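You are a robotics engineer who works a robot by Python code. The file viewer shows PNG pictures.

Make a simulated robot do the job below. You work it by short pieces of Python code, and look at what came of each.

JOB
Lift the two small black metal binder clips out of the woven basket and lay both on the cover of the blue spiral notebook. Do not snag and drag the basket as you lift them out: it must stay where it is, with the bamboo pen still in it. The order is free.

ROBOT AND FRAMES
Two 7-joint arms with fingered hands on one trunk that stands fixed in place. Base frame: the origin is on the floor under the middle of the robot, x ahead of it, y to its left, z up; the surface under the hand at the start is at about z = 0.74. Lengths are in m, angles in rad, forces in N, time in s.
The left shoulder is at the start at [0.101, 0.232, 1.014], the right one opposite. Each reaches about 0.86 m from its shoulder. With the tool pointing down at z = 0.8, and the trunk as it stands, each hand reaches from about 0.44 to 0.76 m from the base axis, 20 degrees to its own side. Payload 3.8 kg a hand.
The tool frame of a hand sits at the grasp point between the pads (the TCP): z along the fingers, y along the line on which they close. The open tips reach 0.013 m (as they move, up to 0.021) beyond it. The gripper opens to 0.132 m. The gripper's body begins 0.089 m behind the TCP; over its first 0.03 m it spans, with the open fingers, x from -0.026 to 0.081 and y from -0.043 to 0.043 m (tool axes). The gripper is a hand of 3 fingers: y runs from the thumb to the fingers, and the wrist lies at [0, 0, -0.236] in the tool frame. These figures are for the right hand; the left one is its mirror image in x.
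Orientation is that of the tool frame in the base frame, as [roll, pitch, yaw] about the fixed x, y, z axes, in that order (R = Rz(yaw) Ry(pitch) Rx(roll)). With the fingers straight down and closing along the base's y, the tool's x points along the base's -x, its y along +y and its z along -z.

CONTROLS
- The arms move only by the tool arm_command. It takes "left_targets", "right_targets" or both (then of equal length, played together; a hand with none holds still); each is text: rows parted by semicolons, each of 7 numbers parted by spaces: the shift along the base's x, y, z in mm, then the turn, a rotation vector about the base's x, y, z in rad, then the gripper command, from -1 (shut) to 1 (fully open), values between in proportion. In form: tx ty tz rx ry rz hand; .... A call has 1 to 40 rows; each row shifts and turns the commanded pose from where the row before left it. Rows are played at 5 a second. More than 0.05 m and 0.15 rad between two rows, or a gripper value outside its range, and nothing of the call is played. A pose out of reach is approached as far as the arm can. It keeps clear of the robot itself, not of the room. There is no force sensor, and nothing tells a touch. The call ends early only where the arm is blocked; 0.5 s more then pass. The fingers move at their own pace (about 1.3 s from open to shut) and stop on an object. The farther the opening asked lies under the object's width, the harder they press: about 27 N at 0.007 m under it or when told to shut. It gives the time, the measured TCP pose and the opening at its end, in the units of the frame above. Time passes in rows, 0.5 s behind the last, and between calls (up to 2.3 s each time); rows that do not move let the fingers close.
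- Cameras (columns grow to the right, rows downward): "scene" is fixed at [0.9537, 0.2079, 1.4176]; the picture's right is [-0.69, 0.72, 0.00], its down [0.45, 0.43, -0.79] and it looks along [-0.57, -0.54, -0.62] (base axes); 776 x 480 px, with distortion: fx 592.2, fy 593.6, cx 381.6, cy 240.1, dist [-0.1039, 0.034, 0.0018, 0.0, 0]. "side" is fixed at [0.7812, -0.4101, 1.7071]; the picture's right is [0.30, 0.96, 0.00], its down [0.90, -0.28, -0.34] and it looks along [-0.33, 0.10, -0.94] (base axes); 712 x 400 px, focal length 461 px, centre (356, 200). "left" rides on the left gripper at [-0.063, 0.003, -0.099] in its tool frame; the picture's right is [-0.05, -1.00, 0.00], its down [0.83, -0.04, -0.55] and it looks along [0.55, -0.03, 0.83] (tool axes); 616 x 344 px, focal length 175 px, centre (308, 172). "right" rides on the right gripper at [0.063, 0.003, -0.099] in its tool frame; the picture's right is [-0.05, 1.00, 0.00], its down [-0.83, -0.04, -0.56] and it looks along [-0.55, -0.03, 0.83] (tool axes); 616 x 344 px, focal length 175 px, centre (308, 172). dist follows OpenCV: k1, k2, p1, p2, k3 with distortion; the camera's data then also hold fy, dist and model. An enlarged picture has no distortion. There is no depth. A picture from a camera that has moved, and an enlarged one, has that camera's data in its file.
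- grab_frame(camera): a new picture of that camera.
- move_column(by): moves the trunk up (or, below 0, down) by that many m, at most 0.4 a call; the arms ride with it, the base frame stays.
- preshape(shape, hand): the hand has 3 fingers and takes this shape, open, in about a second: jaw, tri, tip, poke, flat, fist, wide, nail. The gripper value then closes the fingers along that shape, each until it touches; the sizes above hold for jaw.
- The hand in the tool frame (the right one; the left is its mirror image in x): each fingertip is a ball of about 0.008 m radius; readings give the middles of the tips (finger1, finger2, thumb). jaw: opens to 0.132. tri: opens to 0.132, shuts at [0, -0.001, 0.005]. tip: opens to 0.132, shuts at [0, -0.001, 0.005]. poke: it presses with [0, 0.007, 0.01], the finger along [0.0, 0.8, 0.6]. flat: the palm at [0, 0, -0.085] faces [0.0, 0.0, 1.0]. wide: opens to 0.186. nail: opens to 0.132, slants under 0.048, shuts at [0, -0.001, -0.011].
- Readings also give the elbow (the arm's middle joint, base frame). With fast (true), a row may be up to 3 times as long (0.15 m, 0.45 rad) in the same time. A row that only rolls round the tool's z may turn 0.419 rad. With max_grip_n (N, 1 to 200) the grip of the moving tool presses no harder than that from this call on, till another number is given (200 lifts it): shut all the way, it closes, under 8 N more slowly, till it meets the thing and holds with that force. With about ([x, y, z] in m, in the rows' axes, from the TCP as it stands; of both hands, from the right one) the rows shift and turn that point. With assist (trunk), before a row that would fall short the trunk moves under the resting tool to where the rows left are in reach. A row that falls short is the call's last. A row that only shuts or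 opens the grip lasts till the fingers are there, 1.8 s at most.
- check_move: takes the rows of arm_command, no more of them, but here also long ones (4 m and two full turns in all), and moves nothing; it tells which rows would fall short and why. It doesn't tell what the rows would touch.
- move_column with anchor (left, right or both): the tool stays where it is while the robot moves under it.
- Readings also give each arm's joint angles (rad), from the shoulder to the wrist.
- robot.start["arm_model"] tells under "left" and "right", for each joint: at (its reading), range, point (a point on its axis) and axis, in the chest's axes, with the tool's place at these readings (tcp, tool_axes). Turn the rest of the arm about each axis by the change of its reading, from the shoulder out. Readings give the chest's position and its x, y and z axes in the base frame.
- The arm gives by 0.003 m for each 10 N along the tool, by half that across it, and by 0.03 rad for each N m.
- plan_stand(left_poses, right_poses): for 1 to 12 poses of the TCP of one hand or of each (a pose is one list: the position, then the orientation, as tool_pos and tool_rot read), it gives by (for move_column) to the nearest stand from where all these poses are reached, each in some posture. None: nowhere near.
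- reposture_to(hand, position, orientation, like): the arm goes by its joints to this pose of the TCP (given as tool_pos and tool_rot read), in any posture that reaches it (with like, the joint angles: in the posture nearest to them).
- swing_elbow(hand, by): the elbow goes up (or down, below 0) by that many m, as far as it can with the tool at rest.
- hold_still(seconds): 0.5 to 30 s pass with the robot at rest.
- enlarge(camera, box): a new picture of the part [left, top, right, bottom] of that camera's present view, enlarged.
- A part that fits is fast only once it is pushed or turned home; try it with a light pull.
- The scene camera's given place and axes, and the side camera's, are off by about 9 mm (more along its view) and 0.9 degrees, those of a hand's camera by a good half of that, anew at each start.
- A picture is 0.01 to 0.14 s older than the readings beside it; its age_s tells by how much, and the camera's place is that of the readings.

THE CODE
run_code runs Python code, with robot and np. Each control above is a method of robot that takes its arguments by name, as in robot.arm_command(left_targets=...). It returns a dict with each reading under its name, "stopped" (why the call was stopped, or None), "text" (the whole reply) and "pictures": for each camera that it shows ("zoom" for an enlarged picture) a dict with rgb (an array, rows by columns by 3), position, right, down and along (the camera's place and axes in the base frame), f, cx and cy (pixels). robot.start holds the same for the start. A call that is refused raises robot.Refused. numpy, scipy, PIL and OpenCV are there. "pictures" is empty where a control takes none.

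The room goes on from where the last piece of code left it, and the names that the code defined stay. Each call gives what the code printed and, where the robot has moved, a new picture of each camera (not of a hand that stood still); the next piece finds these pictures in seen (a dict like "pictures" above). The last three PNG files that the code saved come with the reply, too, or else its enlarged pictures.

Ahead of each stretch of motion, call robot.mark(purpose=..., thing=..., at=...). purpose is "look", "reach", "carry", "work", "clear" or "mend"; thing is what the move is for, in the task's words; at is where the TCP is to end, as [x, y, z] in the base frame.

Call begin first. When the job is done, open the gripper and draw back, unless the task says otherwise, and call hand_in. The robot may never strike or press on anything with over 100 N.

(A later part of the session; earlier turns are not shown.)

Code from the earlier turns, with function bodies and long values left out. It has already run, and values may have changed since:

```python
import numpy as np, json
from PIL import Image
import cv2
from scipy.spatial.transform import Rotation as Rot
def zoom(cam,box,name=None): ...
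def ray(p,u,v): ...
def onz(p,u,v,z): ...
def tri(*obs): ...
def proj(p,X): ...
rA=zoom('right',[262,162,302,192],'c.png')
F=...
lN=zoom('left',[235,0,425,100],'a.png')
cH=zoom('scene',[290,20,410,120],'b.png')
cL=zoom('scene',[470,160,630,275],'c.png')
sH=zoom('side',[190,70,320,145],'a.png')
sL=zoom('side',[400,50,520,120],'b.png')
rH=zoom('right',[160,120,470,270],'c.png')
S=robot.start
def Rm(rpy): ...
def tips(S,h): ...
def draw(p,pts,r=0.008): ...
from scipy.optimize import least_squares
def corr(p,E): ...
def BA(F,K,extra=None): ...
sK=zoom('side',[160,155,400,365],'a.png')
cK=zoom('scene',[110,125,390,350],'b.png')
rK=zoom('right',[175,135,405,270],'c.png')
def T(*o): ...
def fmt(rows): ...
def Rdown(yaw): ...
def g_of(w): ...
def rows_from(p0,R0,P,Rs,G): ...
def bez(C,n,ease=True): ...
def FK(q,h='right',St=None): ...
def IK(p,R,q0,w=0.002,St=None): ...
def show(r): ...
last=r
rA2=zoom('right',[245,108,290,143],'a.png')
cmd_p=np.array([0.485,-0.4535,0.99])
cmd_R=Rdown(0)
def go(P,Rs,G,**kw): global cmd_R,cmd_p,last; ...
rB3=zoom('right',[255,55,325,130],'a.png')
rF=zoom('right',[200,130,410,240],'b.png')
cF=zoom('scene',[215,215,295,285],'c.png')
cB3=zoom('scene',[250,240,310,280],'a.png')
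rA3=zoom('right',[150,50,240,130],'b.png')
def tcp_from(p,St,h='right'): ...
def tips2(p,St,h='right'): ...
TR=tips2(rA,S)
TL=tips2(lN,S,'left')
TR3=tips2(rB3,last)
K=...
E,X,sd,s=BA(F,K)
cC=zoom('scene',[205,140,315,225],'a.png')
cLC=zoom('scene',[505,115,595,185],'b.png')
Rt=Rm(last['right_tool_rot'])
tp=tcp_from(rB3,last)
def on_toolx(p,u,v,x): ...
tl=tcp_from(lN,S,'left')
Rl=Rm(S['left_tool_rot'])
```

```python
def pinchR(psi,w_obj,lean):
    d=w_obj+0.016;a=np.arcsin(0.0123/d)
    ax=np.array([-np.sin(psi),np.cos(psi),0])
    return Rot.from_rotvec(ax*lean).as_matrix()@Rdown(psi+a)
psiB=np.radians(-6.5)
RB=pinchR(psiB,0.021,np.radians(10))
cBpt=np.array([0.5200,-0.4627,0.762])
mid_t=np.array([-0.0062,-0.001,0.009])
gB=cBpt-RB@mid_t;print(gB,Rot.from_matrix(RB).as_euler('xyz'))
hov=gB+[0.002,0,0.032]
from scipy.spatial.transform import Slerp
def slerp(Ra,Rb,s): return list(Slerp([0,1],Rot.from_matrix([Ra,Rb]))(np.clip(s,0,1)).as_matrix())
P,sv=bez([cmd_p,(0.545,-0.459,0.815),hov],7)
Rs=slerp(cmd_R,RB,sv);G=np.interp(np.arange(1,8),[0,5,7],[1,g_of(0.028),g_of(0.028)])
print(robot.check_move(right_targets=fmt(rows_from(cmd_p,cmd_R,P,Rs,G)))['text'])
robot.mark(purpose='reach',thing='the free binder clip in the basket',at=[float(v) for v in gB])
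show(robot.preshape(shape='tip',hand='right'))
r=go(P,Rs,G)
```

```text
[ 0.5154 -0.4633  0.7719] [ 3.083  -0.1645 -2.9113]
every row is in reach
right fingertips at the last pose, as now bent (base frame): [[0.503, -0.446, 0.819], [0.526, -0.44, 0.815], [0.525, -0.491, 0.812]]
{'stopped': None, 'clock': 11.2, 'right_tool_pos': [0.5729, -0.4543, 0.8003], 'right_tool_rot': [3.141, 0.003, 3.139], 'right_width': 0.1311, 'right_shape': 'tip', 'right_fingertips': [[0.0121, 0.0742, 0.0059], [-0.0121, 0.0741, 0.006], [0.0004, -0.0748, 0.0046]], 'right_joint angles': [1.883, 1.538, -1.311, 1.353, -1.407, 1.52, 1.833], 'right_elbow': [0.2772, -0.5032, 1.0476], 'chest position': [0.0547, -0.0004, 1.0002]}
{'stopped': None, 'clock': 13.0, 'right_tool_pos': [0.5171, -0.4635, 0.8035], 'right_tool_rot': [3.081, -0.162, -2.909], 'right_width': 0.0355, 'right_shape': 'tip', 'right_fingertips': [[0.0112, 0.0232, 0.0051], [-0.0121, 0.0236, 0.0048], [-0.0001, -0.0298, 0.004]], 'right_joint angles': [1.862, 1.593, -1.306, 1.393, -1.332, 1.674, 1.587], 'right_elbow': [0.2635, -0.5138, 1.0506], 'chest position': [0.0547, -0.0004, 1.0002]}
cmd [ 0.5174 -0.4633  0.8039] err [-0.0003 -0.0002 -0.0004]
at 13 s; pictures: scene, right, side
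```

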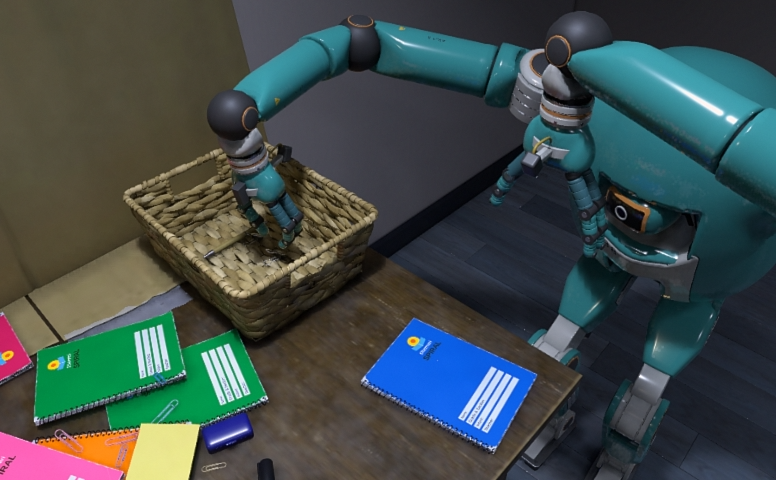

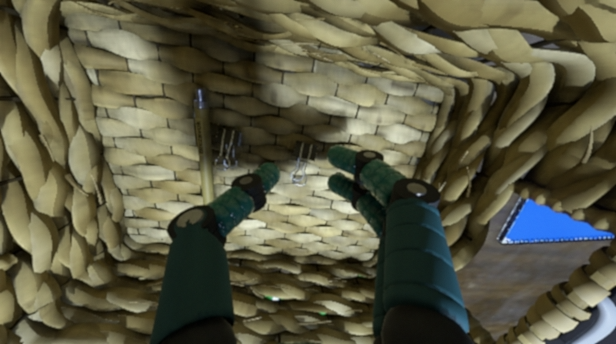

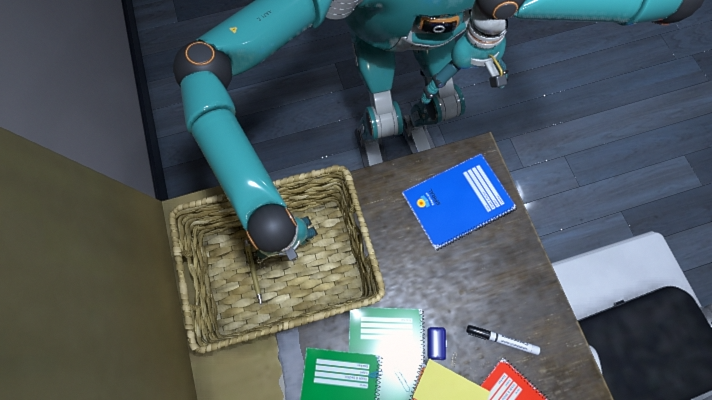

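```python
g=robot.grab_frame(camera='right');print({k:v for k,v in g.items() if k not in('pictures',)})
rB5=zoom('right',[245,130,375,205],'a.png');rB5['cam']='right'
cB5=zoom('scene',[240,212,312,272],'b.png');cB5['cam']='scene'
rA5=zoom('right',[190,112,270,178],'c.png');rA5['cam']='right'
print(tcp_from(rB5,last))
TR5=tips2(rB5,last);print(TR5)
for n in X:
    if n[0]=='C': print(n,proj(corr(rB5,E),X[n]),proj(corr(cB5,E),X[n]))
    if n[0]=='A': print(n,proj(corr(rA5,E),X[n]))
for t in TR5: print(proj(corr(rB5,E),t),proj(corr(cB5,E),t))
```

```text
{'stopped': None, 'text': 'taken', 'taken': ''}
[ 0.518  -0.4635  0.8045]
[[ 0.5012 -0.4434  0.8027]
 [ 0.5236 -0.4377  0.7993]
 [ 0.524  -0.4924  0.7988]]
Aj- [249.5537  91.4913]
Aj+ [366.8648 109.9041]
At+ [354.5798 182.8369]
Aup [264.3326 311.2727]
Alo [311.7424 294.4536]
Cj+ [344.6458  83.0838] [475.2642 362.8804]
Ct+ [331.7247 148.615 ] [424.7098 356.1686]
Cb+ [322.8866 146.9247] [416.0166 394.1114]
[438.1656 121.964 ] [509.0629 186.8029]
[436.2678 245.7816] [445.015  259.9398]
[102.4205 206.4861] [281.4955 152.4782]
at 13 s; pictures: a.png, b.png, c.png
```

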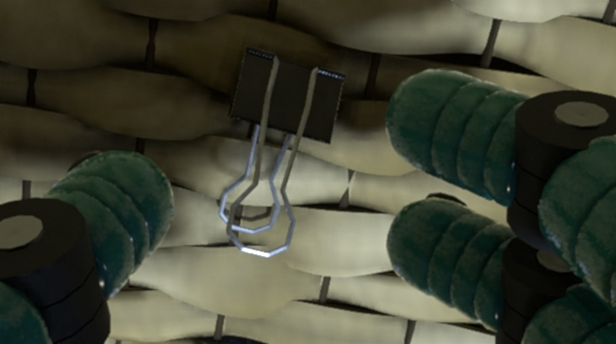

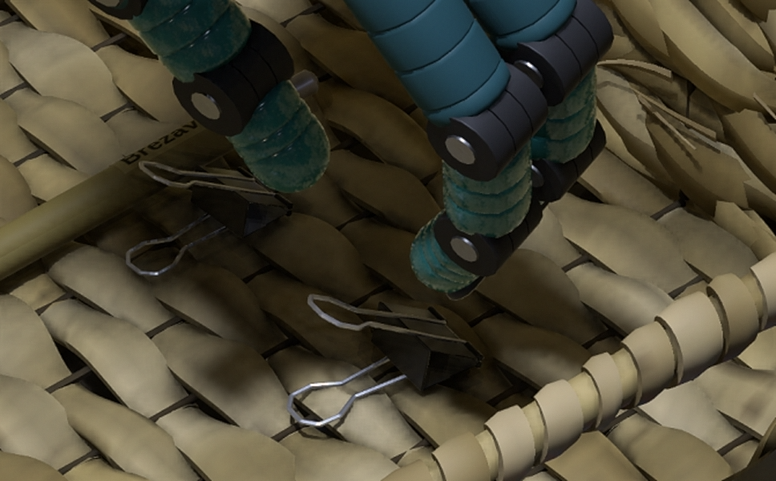

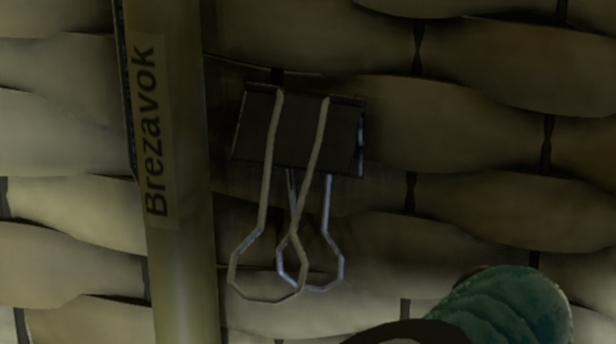

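```python
cBpt=np.array([0.5194,-0.4627,0.7619])
mid_t=np.array([-0.006,-0.0012,0.0045])
gB=cBpt-RB@mid_t;print(gB)
robot.mark(purpose='reach',thing='the free binder clip in the basket',at=[float(v) for v in gB])
P=[cmd_p+(gB-cmd_p)*np.array([min(1,1.4*s),min(1,1.4*s),s]) for s in (0.2,0.5,0.75,0.92,1.0)]
r=go(P,[RB]*5,[g_of(0.028)]*5)
rB6=zoom('right',[245,140,375,230],'a.png');rB6['cam']='right'
cB6=zoom('scene',[245,230,305,278],'b.png');cB6['cam']='scene'
print(tcp_from(rB6,last),tips2(rB6,last))
```

```text
[ 0.5142 -0.463   0.7674]
{'stopped': None, 'clock': 14.4, 'right_tool_pos': [0.5149, -0.4635, 0.7686], 'right_tool_rot': [3.082, -0.162, -2.91], 'right_width': 0.0282, 'right_shape': 'tip', 'right_fingertips': [[0.0118, 0.0223, 0.0047], [-0.0116, 0.022, 0.0051], [0.0001, -0.0231, 0.0031]], 'right_joint angles': [1.791, 1.592, -1.319, 1.421, -1.339, 1.585, 1.593], 'right_elbow': [0.2592, -0.5139, 1.037], 'chest position': [0.0544, -0.0002, 1.0003]}
cmd [ 0.5142 -0.463   0.7674] err [ 0.0007 -0.0005  0.0012]
[ 0.5148 -0.4642  0.7691] [[ 0.4978 -0.445   0.7677]
 [ 0.5202 -0.44    0.7635]
 [ 0.5193 -0.4866  0.7647]]
at 14 s; pictures: scene, right, side, a.png, b.png
```

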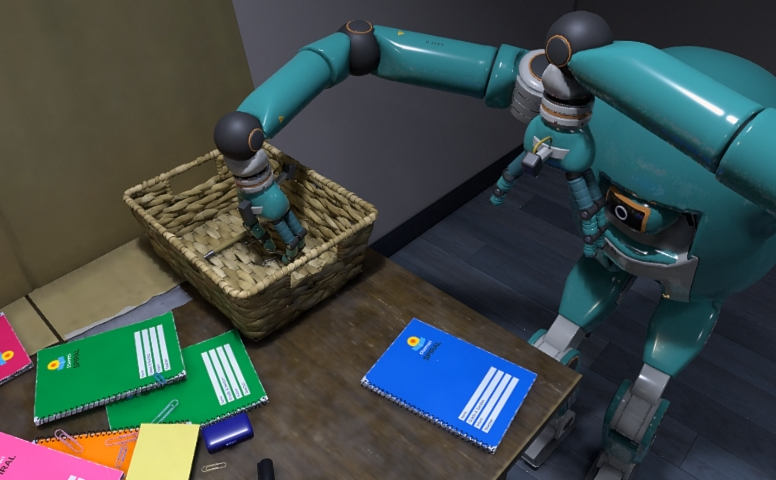

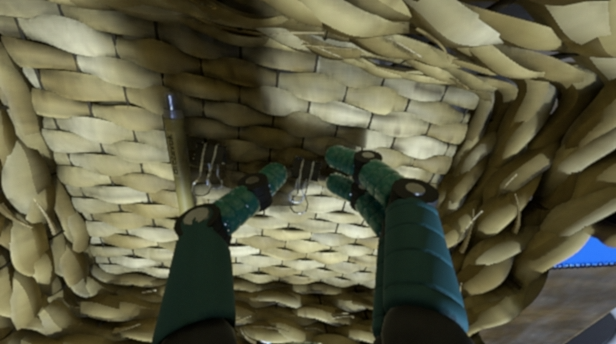

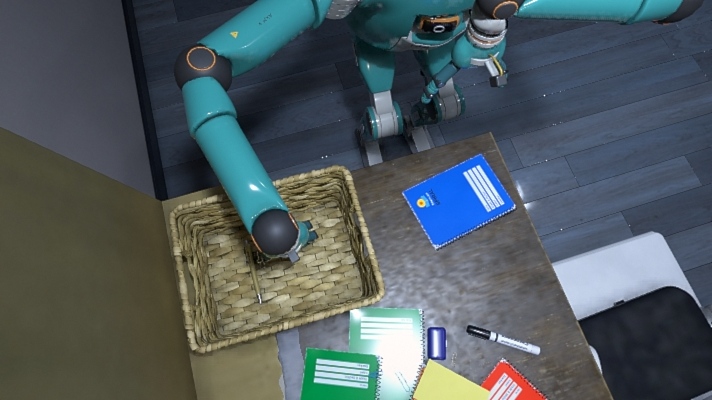

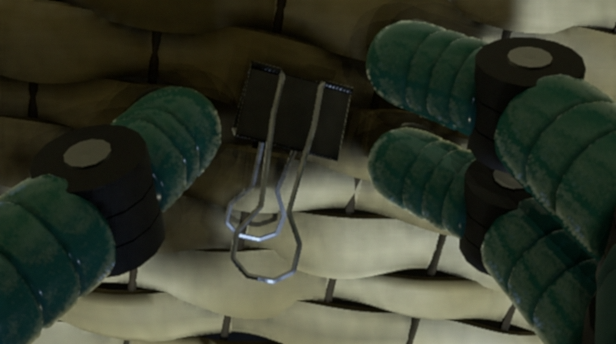

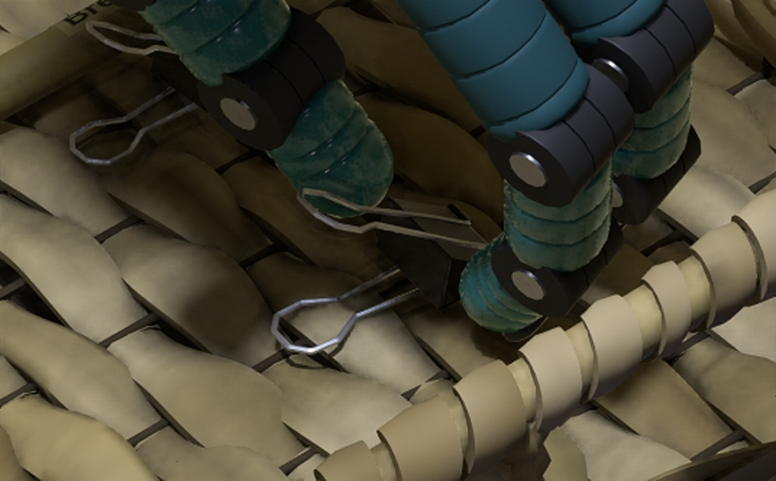

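```python
p=cmd_p+[0.0012,-0.0003,-0.0008]
r=go([p,p,p],[RB]*3,[g_of(0.028),-1,-1],max_grip_n=6)
rB7=zoom('right',[245,140,375,230],'a.png');rB7['cam']='right'
cB7=zoom('scene',[245,230,305,278],'b.png');cB7['cam']='scene'
print(tcp_from(rB7,last),tips2(rB7,last));print(last['text'])
```

```text
{'stopped': None, 'clock': 15.8, 'right_tool_pos': [0.5154, -0.4627, 0.7681], 'right_tool_rot': [3.082, -0.162, -2.91], 'right_width': 0.0126, 'right_shape': 'tip', 'right_fingertips': [[0.0115, 0.0071, 0.0053], [-0.0116, 0.0161, 0.0048], [-0.0003, -0.0166, 0.0026]], 'right_joint angles': [1.791, 1.587, -1.319, 1.415, -1.34, 1.585, 1.592], 'right_elbow': [0.2615, -0.5167, 1.0376], 'chest position': [0.0545, -0.0002, 1.0002]}
cmd [ 0.5154 -0.4633  0.7666] err [0.     0.0006 0.0015]
[ 0.5159 -0.4625  0.7677] [[ 0.5024 -0.4581  0.7648]
 [ 0.5227 -0.4441  0.7621]
 [ 0.5194 -0.4785  0.7641]]
clock: 15.8
left_tool_pos: [0.3668, -0.065, 0.9515]
left_tool_rot: [3.141, -0.001, -3.14]
left_width: 0.1319
left_shape: jaw
left_fingertips: [[-0.0123, 0.0739, 0.0054], [0.0124, 0.0736, 0.0055], [0.0, -0.0748, 0.0038]]
left_joint angles: [2.477, 0.614, -1.178, 1.787, -1.154, 1.709, 0.213]
left_elbow: [0.4025, 0.2256, 1.1341]
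right_tool_pos: [0.5154, -0.4627, 0.7681]
right_tool_rot: [3.082, -0.162, -2.91]
right_width: 0.0126
right_shape: tip
right_fingertips: [[0.0115, 0.0071, 0.0053], [-0.0116, 0.0161, 0.0048], [-0.0003, -0.0166, 0.0026]]
right_joint angles: [1.791, 1.587, -1.319, 1.415, -1.34, 1.585, 1.592]
right_elbow: [0.2615, -0.5167, 1.0376]
right joints allow a turn about the tool's z of: [1.396, -4.538]
trunk travel left (down, up): [-0.298, 0.183]
chest position: [0.0545, -0.0002, 1.0002]
chest axes: [[0.8424, -0.0001, -0.5389], [0.0, 1.0, -0.0002], [0.5389, 0.0002, 0.8424]]
at 16 s; pictures: scene, right, side, a.png, b.png
```

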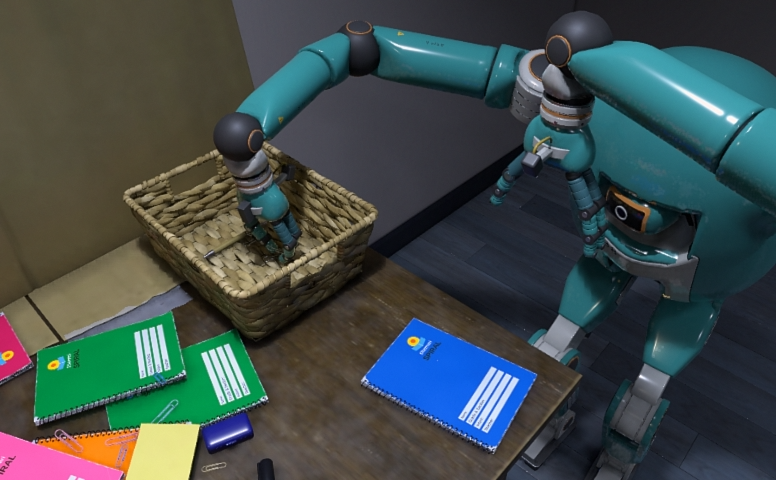

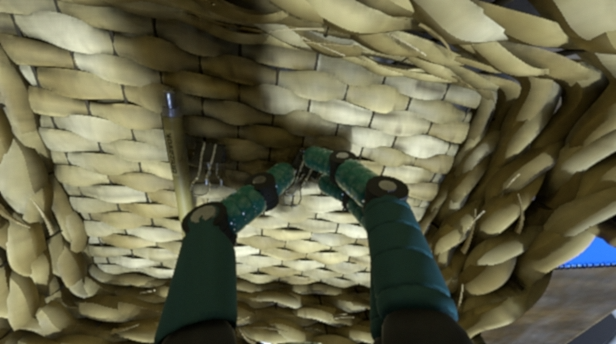

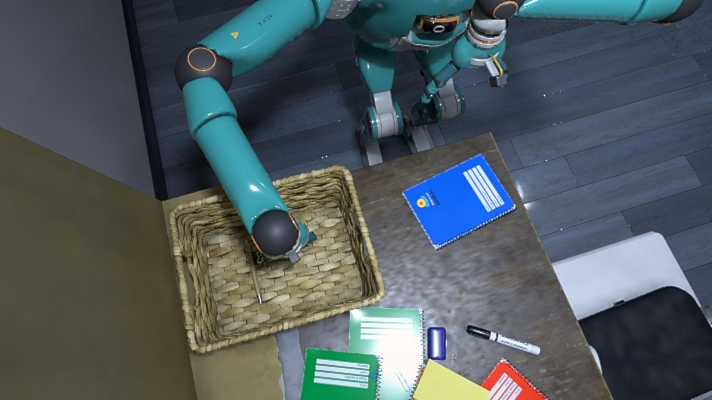

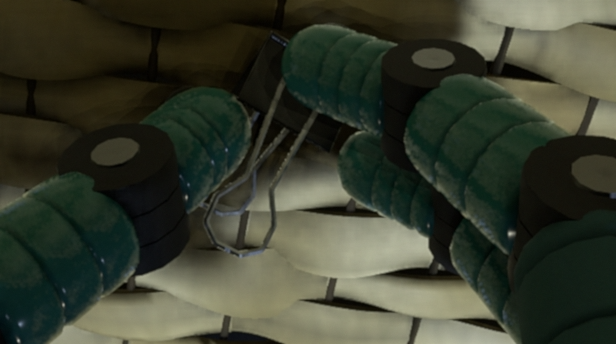

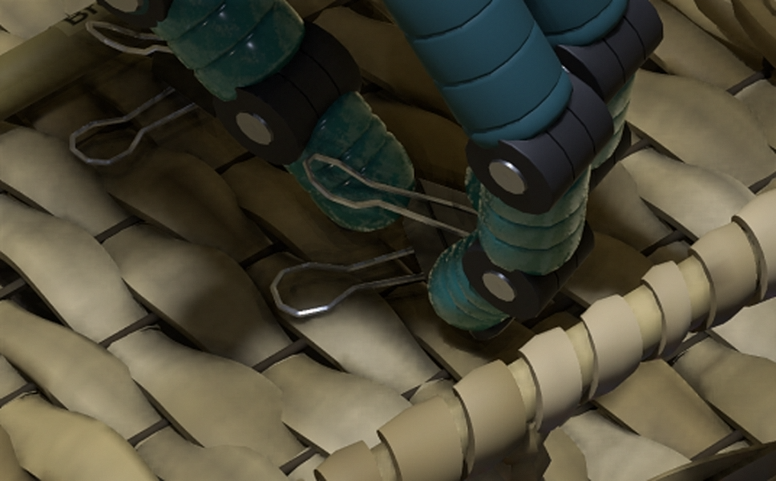

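```python
placeB=np.array([0.515,-0.075,0.760])
robot.mark(purpose='carry',thing='the first binder clip, to the blue notebook',at=[float(v) for v in placeB])
P=[cmd_p+[0,0,d] for d in (0.005,0.013,0.023,0.035)]
r=go(P,[RB]*4,[-1]*4)
rB8=zoom('right',[245,140,375,230],'a.png');rB8['cam']='right'
cB8=zoom('scene',[242,215,302,263],'b.png');cB8['cam']='scene'
```

```text
{'stopped': None, 'clock': 17.1, 'right_tool_pos': [0.516, -0.4629, 0.8013], 'right_tool_rot': [3.08, -0.163, -2.91], 'right_width': 0.0001, 'right_shape': 'tip', 'right_fingertips': [[0.0121, 0.0037, 0.005], [-0.0115, 0.0059, 0.0047], [0.0002, -0.0078, 0.0046]], 'right_joint angles': [1.84, 1.6, -1.288, 1.408, -1.335, 1.669, 1.595], 'right_elbow': [0.2598, -0.5109, 1.0493], 'chest position': [0.0547, -0.0004, 1.0002]}
cmd [ 0.5154 -0.4633  0.8016] err [ 0.0006  0.0004 -0.0003]
at 17 s; pictures: scene, right, side, a.png, b.png
```

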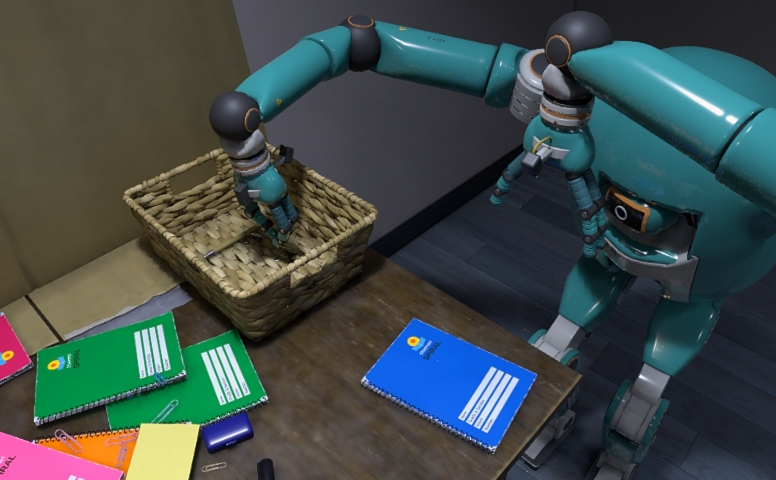

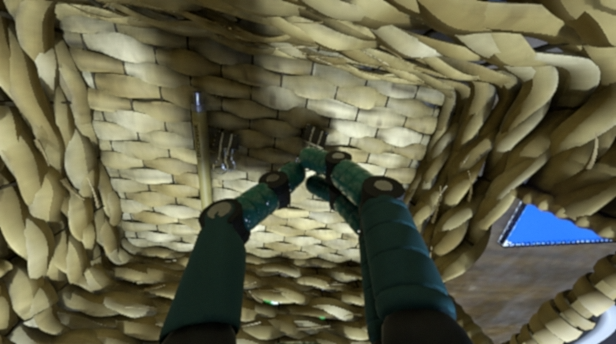

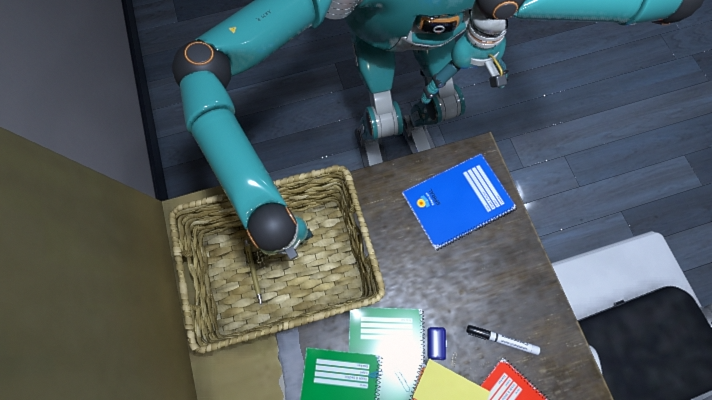

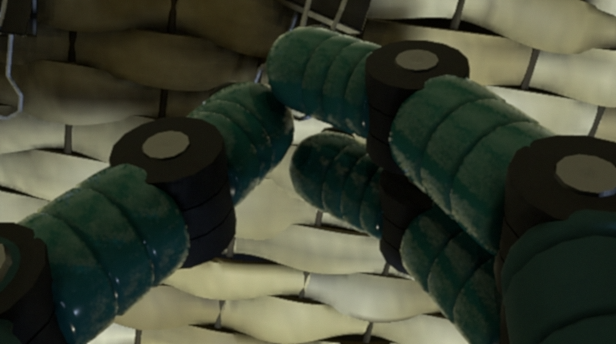

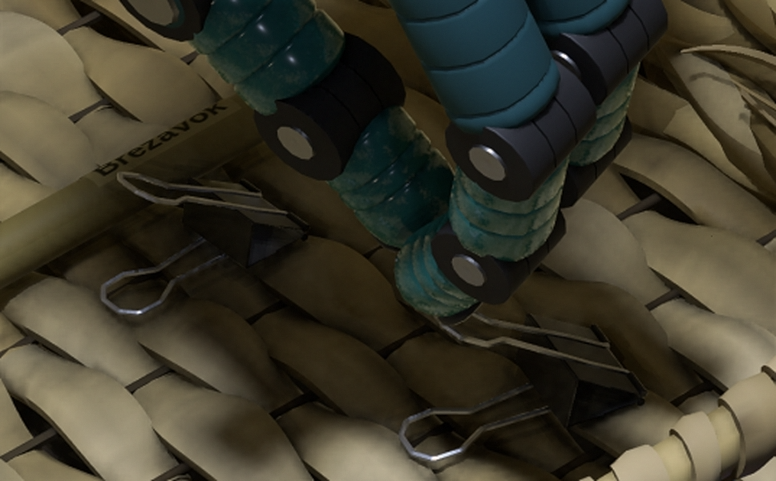

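```python
rB9=zoom('right',[280,112,350,182],'a.png');rB9['cam']='right'
def bright(p,g=0.6,s=1):
    im=(255*(p['rgb']/255.)**g).astype('uint8')
    return cv2.resize(im,None,fx=s,fy=s,interpolation=cv2.INTER_CUBIC) if s!=1 else im
Image.fromarray(bright(rB9,0.6,2)).save('a.png')
Image.fromarray(bright(rB7,0.5,2)[:,250:950]).save('b.png')
Image.fromarray(bright(cB7,0.5,2)[150:800,450:1250]).save('c.png')
# clip model (B) in its own frame: s,y,z from the first measurement
o=(X['Bj-']+X['Bj+'])/2
MB={k[1:]:X[k]-o for k in X if k[0]=='B'};print(MB)
o=(X['Aj-']+X['Aj+'])/2
MA={k[1:]:X[k]-o for k in X if k[0]=='A'};print(MA)
```

```text
{'j-': array([-0.    , -0.0104,  0.0004]), 'j+': array([ 0.    ,  0.0104, -0.0004]), 't-': array([ 0.0119, -0.0103,  0.0079]), 't+': array([0.012 , 0.0105, 0.0077]), 'up': array([ 0.0321, -0.0002,  0.0255]), 'lo': array([ 0.0408, -0.0004, -0.0019])}
{'j-': array([-0.0002, -0.0095,  0.0002]), 'j+': array([ 0.0002,  0.0095, -0.0002]), 't+': array([0.0107, 0.0097, 0.0075]), 'up': array([0.029 , 0.0002, 0.0222]), 'lo': array([ 0.0366, -0.0008, -0.0017])}
at 17 s; pictures: a.png, b.png, c.png
```

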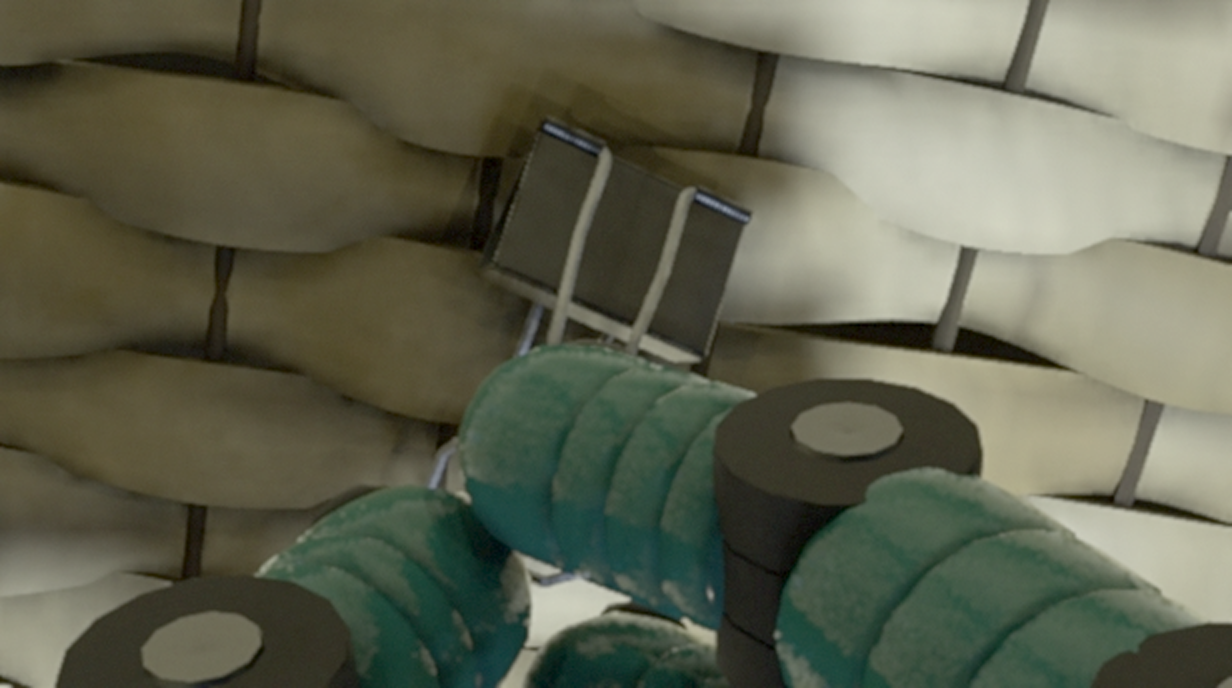

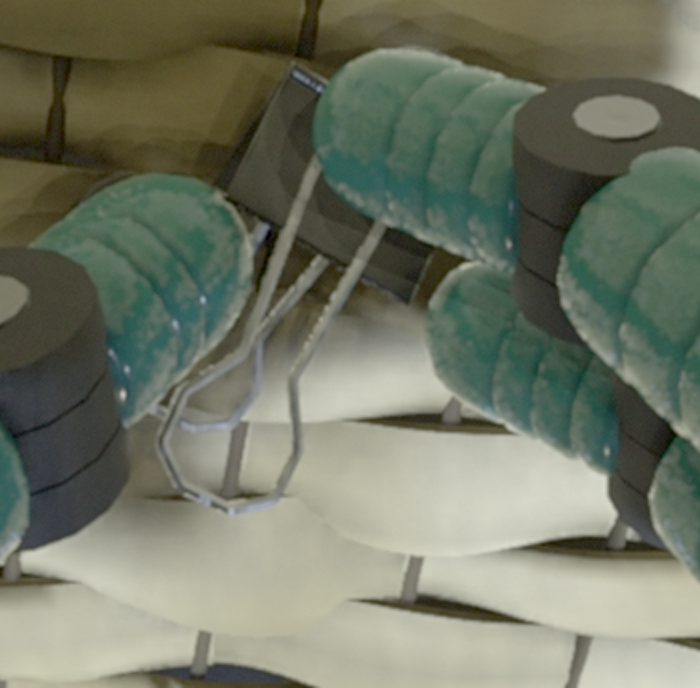

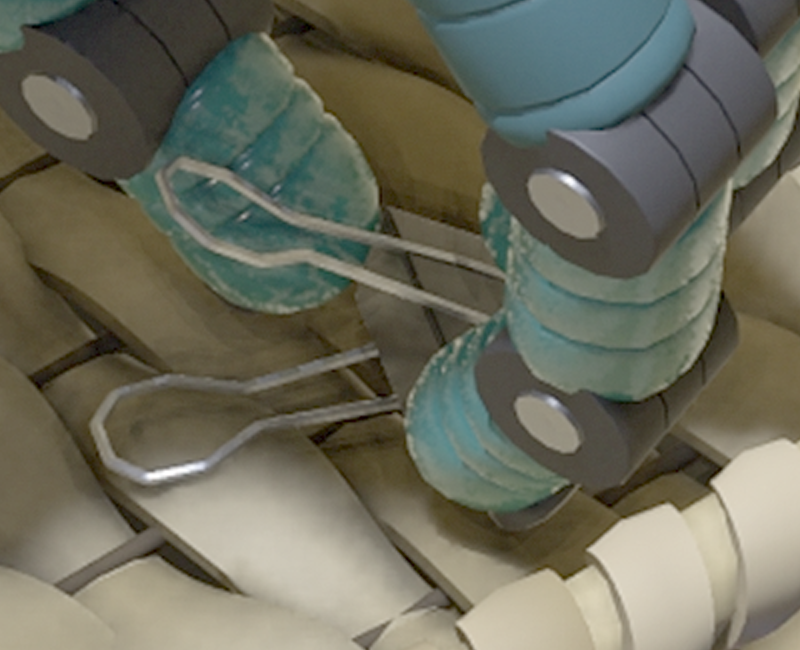

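```python
MB['b+']=np.array([0.0150,0.0104,-0.0018]);MB['b-']=np.array([0.0150,-0.0104,-0.0014])
def fitpose(M,obs,x0):
    def f(x):
        R=Rot.from_euler('xyz',x[3:]).as_matrix();r=[]
        for n,p,u,v in obs:
            Xw=x[:3]+R@M[n];z=(Xw-p['position'])@p['along']
            r+=list((proj(corr(p,E),Xw)-[u,v])*z/p['f']*1000)
        return r
    s=least_squares(f,x0,x_scale=[.001]*3+[.03]*3)
    print('pose',s.x[:3],np.degrees(s.x[3:]).round(1),'res',np.round(s.fun,1))
    return s.x[:3],Rot.from_euler('xyz',s.x[3:]).as_matrix()
t7,R7=fitpose(MB,[('j-',rB7,271,32.5),('t-',rB7,239,98),('t+',rB7,332.5,145),('up',rB7,236,255),('lo',rB7,222.5,214),('t-',cB7,417.5,178.5),('up',cB7,307.5,161),('lo',cB7,276.5,300),('b-',cB7,403.5,225)],[0.51,-0.46,0.756,0,0,-0.3])
tips7=np.array([[ 0.5024,-0.4581,0.7648],[0.5227,-0.4441,0.7621],[0.5194,-0.4785,0.7641]])
print('tips in clip frame (mm)',((tips7-t7)@R7*1000).round(1))
t6,R6=fitpose(MB,[('j-',rB6,251,63),('j+',rB6,353,90),('t-',rB6,235,134),('t+',rB6,338,159),('up',rB6,265,282),('lo',rB6,250,239),('up',cB6,302,193),('lo',cB6,276,337),('t+',cB6,450,258),('b+',cB6,440,308)],[0.51,-0.46,0.756,0,0,-0.1])
tips6=np.array([[0.4978,-0.445,0.7677],[0.5202,-0.44,0.7635],[0.5193,-0.4866,0.7647]])
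print('tips in clip frame before (mm)',((tips6-t6)@R6*1000).round(1))
t9,R9=fitpose(MB,[('j-',rB9,272,62),('j+',rB9,375,109),('t-',rB9,246,131),('t+',rB9,351,179),('up',cB8,440,320),('lo',cB8,407,448),('j+',cB8,643,398),('j-',cB8,594,326),('t+',cB8,578,380),('b+',cB8,570,426)],[0.50,-0.45,0.756,0,0,-0.2])
```

```text
pose [ 0.5039 -0.4594  0.7564] [  1.1  -1.6 -20.2] res [-0.5  0.  -0.1  0.2  0.5  0.4 -0.5  0.3 -0.6  0.1 -0.1  0.1  0.8  0.1
  0.5  0.1  0.2  0.1]
tips in clip frame (mm) [[ -1.6   0.9   8.4]
 [ 12.6  21.    5. ]
 [ 21.4 -12.4   7.3]]
pose [ 0.5076 -0.4627  0.7559] [-0.5 -1.1 -6.5] res [ 0.2  0.  -0.  -0.7  0.4 -0.1  0.5 -0.5 -0.3  0.4  0.3 -0.1 -0.1  0.
 -0.3  0.  -0.5 -0.  -0.5 -0.2]
tips in clip frame before (mm) [[-11.5  16.4  12.2]
 [ 10.1  23.9   7.6]
 [ 14.5 -22.5   8.3]]
pose [ 0.4899 -0.4539  0.7558] [ -2.1   0.4 -14.1] res [ 0.1 -0.3  0.1 -0.9  0.6  0.3  0.8 -0.6 -1.  -1.1 -0.4  0.2  0.2 -0.6
 -0.4 -0.3  0.   0.9 -0.5  0.9]
at 17 s; pictures: none, as the robot has not moved
```

```python
psiB=np.radians(-14.1)
RB=pinchR(psiB,0.0208,np.radians(15))
cBpt=t9+Rot.from_euler('z',psiB).as_matrix()@np.array([0.0093,0,0.005])
gB=cBpt-RB@np.array([-0.006,-0.0005,0.007]);print(cBpt,gB)
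hov=gB+[0.004,0,0.055]
for c in ([0.081,0.015,-0.10],[0.081,-0.01,-0.12],[0.073,0.015,-0.09]): print('camera corner at grasp',gB+RB@c)
robot.mark(purpose='mend',thing='the first binder clip, which slipped back into the basket',at=[float(v) for v in gB])
P,sv=bez([cmd_p,cmd_p+[-0.004,0.002,0.02],hov],5)
Rs=slerp(cmd_R,RB,sv)
r=go(P,Rs,[-0.6,-0.2,0.2,0.6,1.0])
show(robot.preshape(shape='jaw',hand='right'))
P=[hov+(gB+[0.001,0,0.028]-hov)*s for s in (0.08,0.22,0.4,0.6,0.78,0.92,1.0)]
r=go(P,[RB]*7,[0.6,0.2,-0.2,g_of(0.03),g_of(0.03),g_of(0.03),g_of(0.03)])
rB10=zoom('right',[245,130,385,230],'a.png');rB10['cam']='right'
cB10=zoom('scene',[250,208,322,272],'b.png');cB10['cam']='scene'
```

```text
[ 0.4989 -0.4562  0.7608] [ 0.4949 -0.4567  0.769 ]
camera corner at grasp [ 0.4406 -0.4564  0.8867]
camera corner at grasp [ 0.4477 -0.4825  0.9038]
camera corner at grasp [ 0.4458 -0.455   0.8751]
{'stopped': None, 'clock': 18.7, 'right_tool_pos': [0.4972, -0.4564, 0.8249], 'right_tool_rot': [3.055, -0.249, -3.035], 'right_width': 0.0949, 'right_shape': 'tip', 'right_fingertips': [[0.0126, 0.057, 0.0064], [-0.0117, 0.0568, 0.0052], [0.0003, -0.0582, 0.0049]], 'right_joint angles': [1.874, 1.597, -1.276, 1.382, -1.278, 1.789, 1.723], 'right_elbow': [0.2605, -0.5143, 1.0519], 'chest position': [0.0547, -0.0004, 1.0002]}
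cmd [ 0.4989 -0.4567  0.824 ] err [-0.0017  0.0003  0.0009]
{'stopped': None, 'clock': 20.0, 'right_tool_pos': [0.4973, -0.4565, 0.8249], 'right_tool_rot': [3.055, -0.249, -3.035], 'right_width': 0.1316, 'right_shape': 'jaw', 'right_fingertips': [[0.0122, 0.0741, 0.0051], [-0.0122, 0.0743, 0.0053], [0.0001, -0.0752, 0.0038]], 'right_joint angles': [1.876, 1.597, -1.278, 1.382, -1.278, 1.791, 1.723], 'right_elbow': [0.2605, -0.5143, 1.0519], 'chest position': [0.0547, -0.0004, 1.0002]}
{'stopped': None, 'clock': 21.8, 'right_tool_pos': [0.4973, -0.4566, 0.7968], 'right_tool_rot': [3.056, -0.249, -3.035], 'right_width': 0.0349, 'right_shape': 'jaw', 'right_fingertips': [[0.0122, 0.0245, 0.0062], [-0.0114, 0.0237, 0.0057], [0.0001, -0.0296, 0.0051]], 'right_joint angles': [1.819, 1.597, -1.288, 1.403, -1.281, 1.721, 1.719], 'right_elbow': [0.2608, -0.5146, 1.0465], 'chest position': [0.0547, -0.0004, 1.0002]}
cmd [ 0.4959 -0.4567  0.797 ] err [ 0.0014  0.0001 -0.0002]
at 22 s; pictures: scene, right, side, a.png, b.png
```

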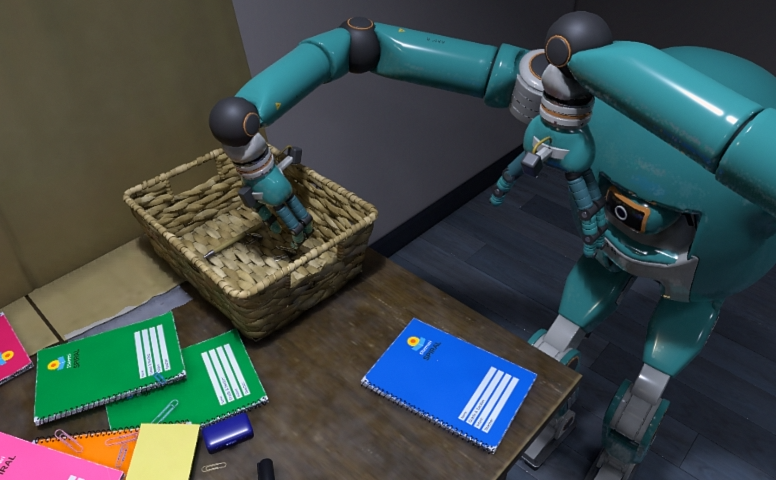

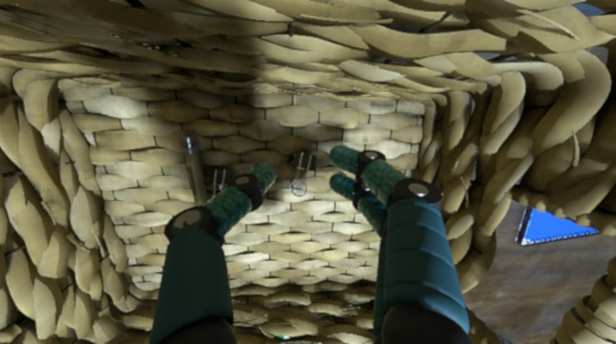

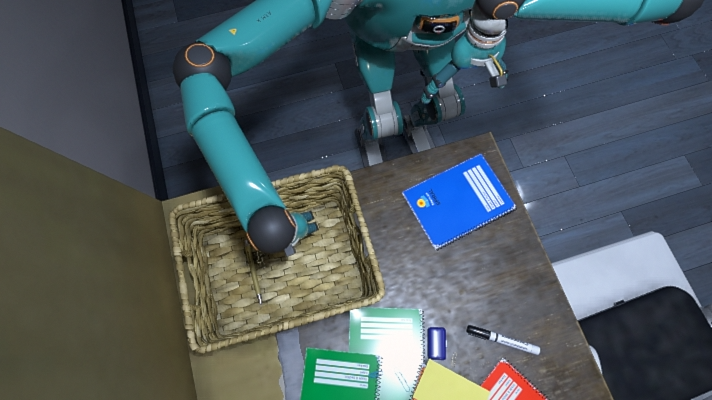

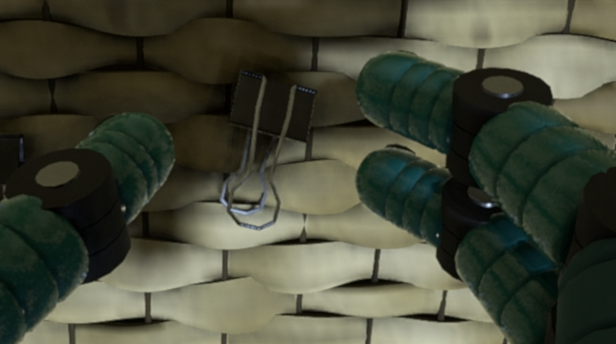

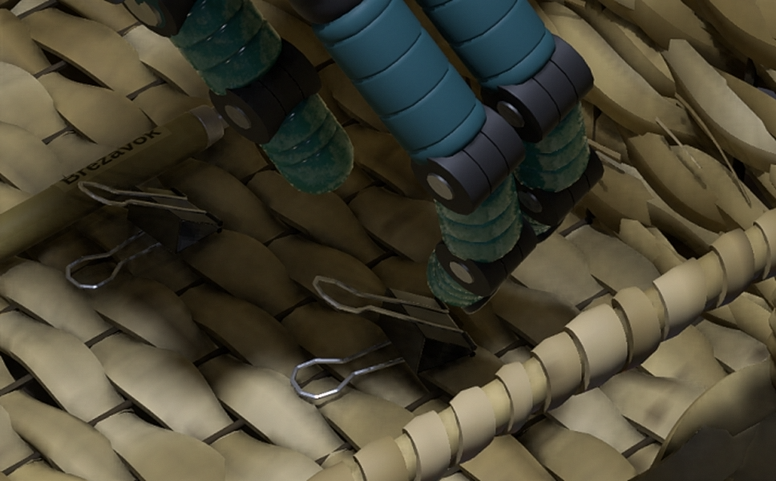

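```python
import time
off=np.array([0.063,0.003,-0.099])
def toolray(p,u,v):
    # camera ray in the tool frame
    q=corr(p,E);o,d=ray(q,u,v)
    B=np.array([p['right'],p['down'],p['along']]).T
    al=np.array([-0.5537,-0.0281,0.8323]);ri=np.array([-0.0506,0.9987,0.0]);Bt=np.array([ri,np.cross(al,ri),al]).T
    R=B@np.linalg.inv(Bt);tp=np.array(p['position'])-R@off
    return R.T@(o-tp),R.T@d
def tx(p,u,v,x):
    o,d=toolray(p,u,v);return ((o+d*(x-o[0])/d[0])*1000).round(1)
print('w=.028 f1 ball',tx(rB6,404,57,0.012),'DIP',tx(rB6,530,57,0.022),'| th ball',tx(rB6,186,121,0),'DIP',tx(rB6,87,153,0.011),'f2 ball',tx(rB6,402,161,-0.012))
print('shut  f1 ball',tx(rB8,305,63,0.012),'DIP',tx(rB8,417,60,0.022),'PIP',tx(rB8,587,174,0.023),'| th ball',tx(rB8,258,118,0),'DIP',tx(rB8,166,145,0.011),'f2 ball',tx(rB8,325,167,-0.012))
print('now f1 ball',tx(rB10,390,85,0.012),'DIP',tx(rB10,502,87,0.022),'| th ball',tx(rB10,143,144,0),'DIP',tx(rB10,57,174,0.011))
rW=zoom('right',[150,130,480,300],'a.png');rW['cam']='right'
Image.fromarray(bright(rW,0.6,2)).save('a.png')
cW=zoom('scene',[240,200,312,262]);cW['cam']='scene'
Image.fromarray(bright(cW,0.55,1.5)).save('b.png')
t10,R10=fitpose(MB,[('j-',rB10,240,72),('j+',rB10,316,91),('t-',rB10,229,122),('t+',rB10,306,141),('up',rB10,250,229),('lo',rB10,240,212),('up',cB10,316,283),('lo',cB10,295,386),('j+',cB10,476,348),('t+',cB10,425,335),('b+',cB10,419,370)],[0.49,-0.45,0.756,0,0,-0.2])
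```

```text
w=.028 f1 ball [12.  21.1  6.6] DIP [ 22.   36.8 -13.7] | th ball [  0.  -20.8   7.5] DIP [ 11.  -31.1 -16.9] f2 ball [-12.   21.4   7. ]
shut  f1 ball [12.   3.1  6.4] DIP [ 22.   20.3 -12.7] PIP [ 23.   34.8 -42.4] | th ball [ 0.  -6.7  7.2] DIP [ 11.  -18.8 -15.8] f2 ball [-12.    5.8   6.2]
now f1 ball [12.  23.7  6.6] DIP [ 22.   38.4 -14.3] | th ball [  0.  -29.2   8. ] DIP [ 11.  -37.2 -16.9]
pose [ 0.4898 -0.4546  0.7561] [  0.1  -0.2 -13.6] res [ 0.2 -0.6  0.2 -0.7  0.2 -0.3  0.6 -0.5  0.1  0.2  0.3  0.1 -0.2 -0.3
 -0.3  0.2 -0.6 -0.8 -0.3  0.3 -0.7  0.5]
at 22 s; pictures: a.png, b.png
```

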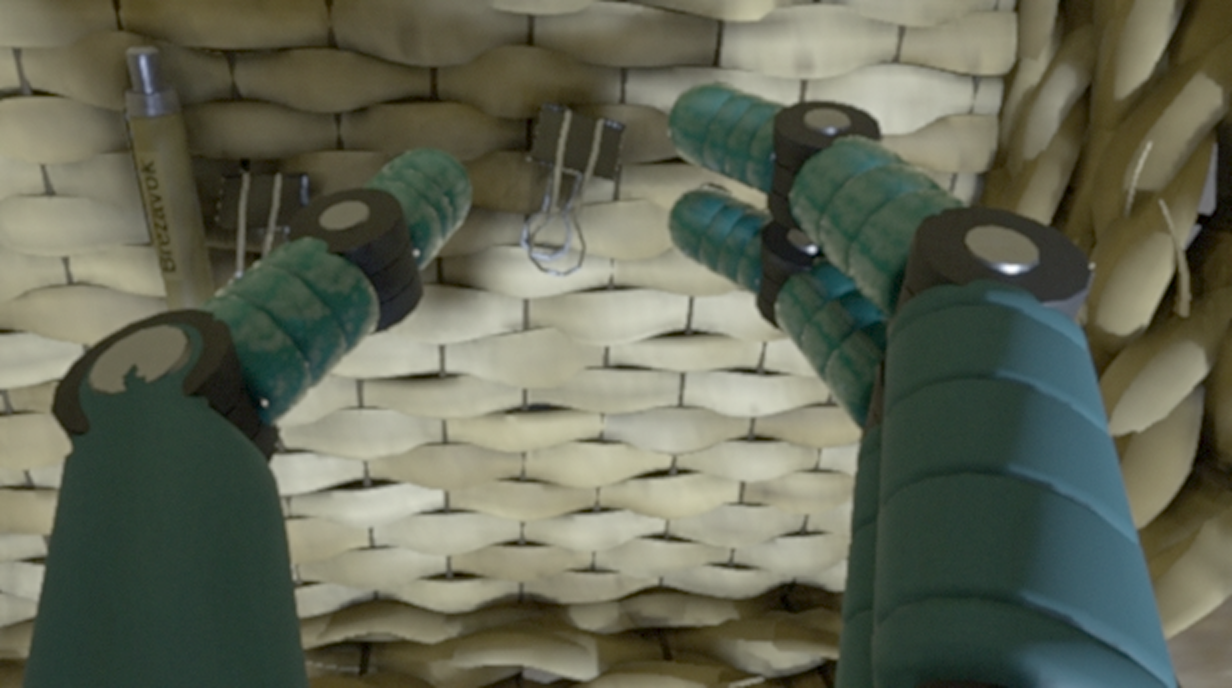

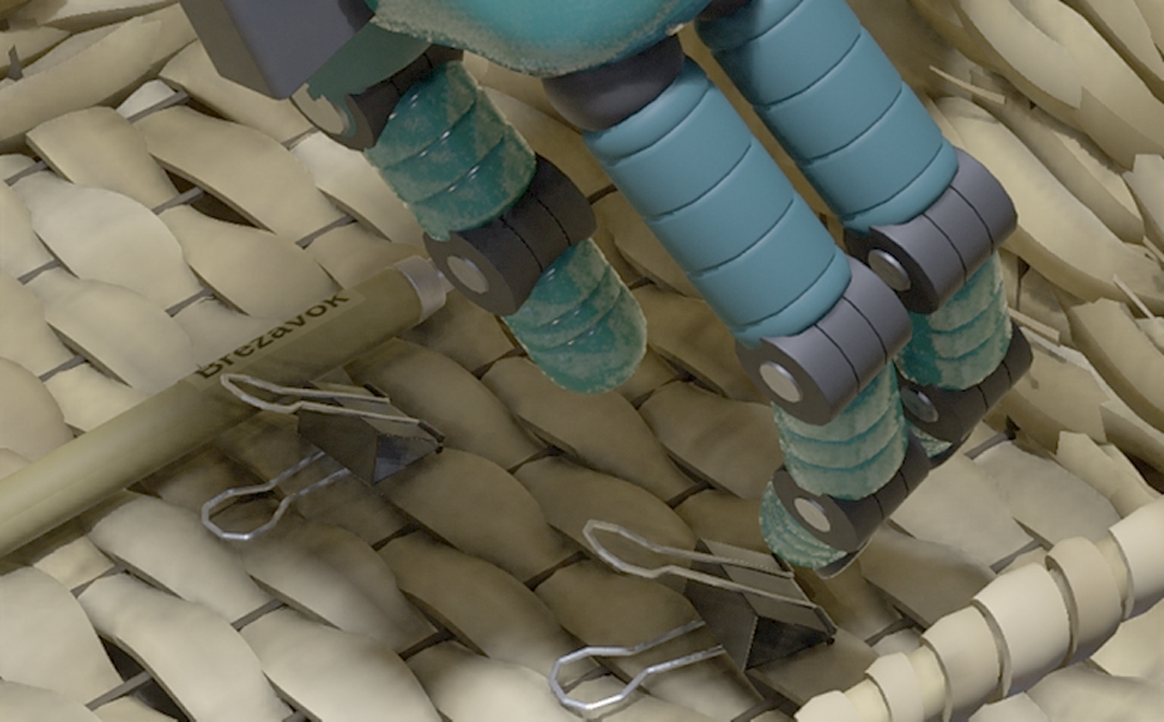

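```python
def handpose(p):
    B=np.array([p['right'],p['down'],p['along']]).T
    al=np.array([-0.5537,-0.0281,0.8323]);ri=np.array([-0.0506,0.9987,0.0]);Bt=np.array([ri,np.cross(al,ri),al]).T
    R=Rot.from_matrix(B@np.linalg.inv(Bt)).as_matrix();return np.array(p['position'])-R@off,R
for nm,p,th,f2,(tc,Rc) in (('first try open',rB6,[0,-20.8,7.5],[-12,21.4,7.0],(t6,R6)),('first try, contact',rB7,[0,-16.5,7.5],[-12,16.5,7.0],(t6,R6)),('now',rB10,[0,-17.2,7.4],[-12,17.8,6.8],(t10,R10))):
    tp,R=handpose(p);w=tp+np.array([th,f2])/1000@R.T
    print(nm,tp,w,((w-tc)@Rc*1000).round(1))
tp,R=handpose(rB10);print('true-cmd',tp-cmd_p,Rot.from_matrix(R@cmd_R.T).as_rotvec())
```

```text
first try open [ 0.5152 -0.4642  0.7693] [[ 0.5186 -0.4843  0.7607]
 [ 0.5209 -0.4405  0.7617]] [[ 13.4 -20.3   4.4]
 [ 10.8  23.5   5.8]]
first try, contact [ 0.5162 -0.4626  0.7678] [[ 0.5185 -0.4785  0.7595]
 [ 0.5229 -0.4437  0.76  ]] [[ 12.7 -14.5   3.2]
 [ 13.1  20.6   4. ]]
now [ 0.4971 -0.4574  0.7961] [[ 0.4967 -0.4741  0.7876]
 [ 0.5054 -0.4381  0.7881]] [[ 11.4 -17.3  31.4]
 [ 11.5  19.7  31.9]]
true-cmd [ 0.0012 -0.0007 -0.0009] [-0.0038  0.0022  0.0026]
at 22 s; pictures: none, as the robot has not moved
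```

```python
gB=cmd_p+[-0.0021,-0.0007,-0.0268]
robot.mark(purpose='reach',thing='the first binder clip',at=[float(v) for v in gB])
P=[cmd_p+(gB-cmd_p)*np.array([min(1,1.4*s),min(1,1.4*s),s]) for s in (0.25,0.6,0.85,1.0,1.0)]
r=go(P,[RB]*5,[g_of(0.03)]*5)
rB11=zoom('right',[265,138,355,218],'a.png');rB11['cam']='right'
Image.fromarray(bright(rB11,0.6,2)).save('a.png')
cB11=zoom('scene',[255,228,315,276],'b.png');cB11['cam']='scene'
Image.fromarray(bright(cB11,0.6)).save('b.png')
tp,R=handpose(rB11);print('true-cmd',tp-cmd_p)
w=tp+np.array([[0,-17.2,7.4],[-12,17.8,6.8]])/1000@R.T;print(((w-t10)@R10*1000).round(1))
for n in MB: print(n,2*proj(corr(rB11,E),t10+R10@MB[n]))
for q in w: print('ball at contact',2*proj(corr(rB11,E),q))
```

```text
{'stopped': None, 'clock': 22.9, 'right_tool_pos': [0.494, -0.4568, 0.7704], 'right_tool_rot': [3.055, -0.251, -3.034], 'right_width': 0.0298, 'right_shape': 'jaw', 'right_fingertips': [[0.0117, 0.0226, 0.0055], [-0.0116, 0.0225, 0.0057], [-0.0008, -0.0238, 0.0041]], 'right_joint angles': [1.765, 1.585, -1.318, 1.414, -1.285, 1.642, 1.712], 'right_elbow': [0.2615, -0.5178, 1.0413], 'chest position': [0.0551, -0.0007, 1.0065]}
cmd [ 0.4938 -0.4574  0.7702] err [0.0002 0.0006 0.0002]
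true-cmd [ 0.0015  0.0007 -0.0005]
[[  9.4 -17.1   5. ]
 [  9.4  19.9   5.5]]
j- [483.1413 189.7468]
j+ [707.2536 241.39  ]
t- [451.0835 343.6913]
t+ [682.8848 395.2878]
up [511.4471 680.2695]
lo [484.4257 595.941 ]
b+ [660.5925 384.3467]
b- [444.949  337.5597]
ball at contact [382.0691 287.9733]
ball at contact [787.8211 382.5664]
at 23 s; pictures: scene, right, side, a.png, b.png
```

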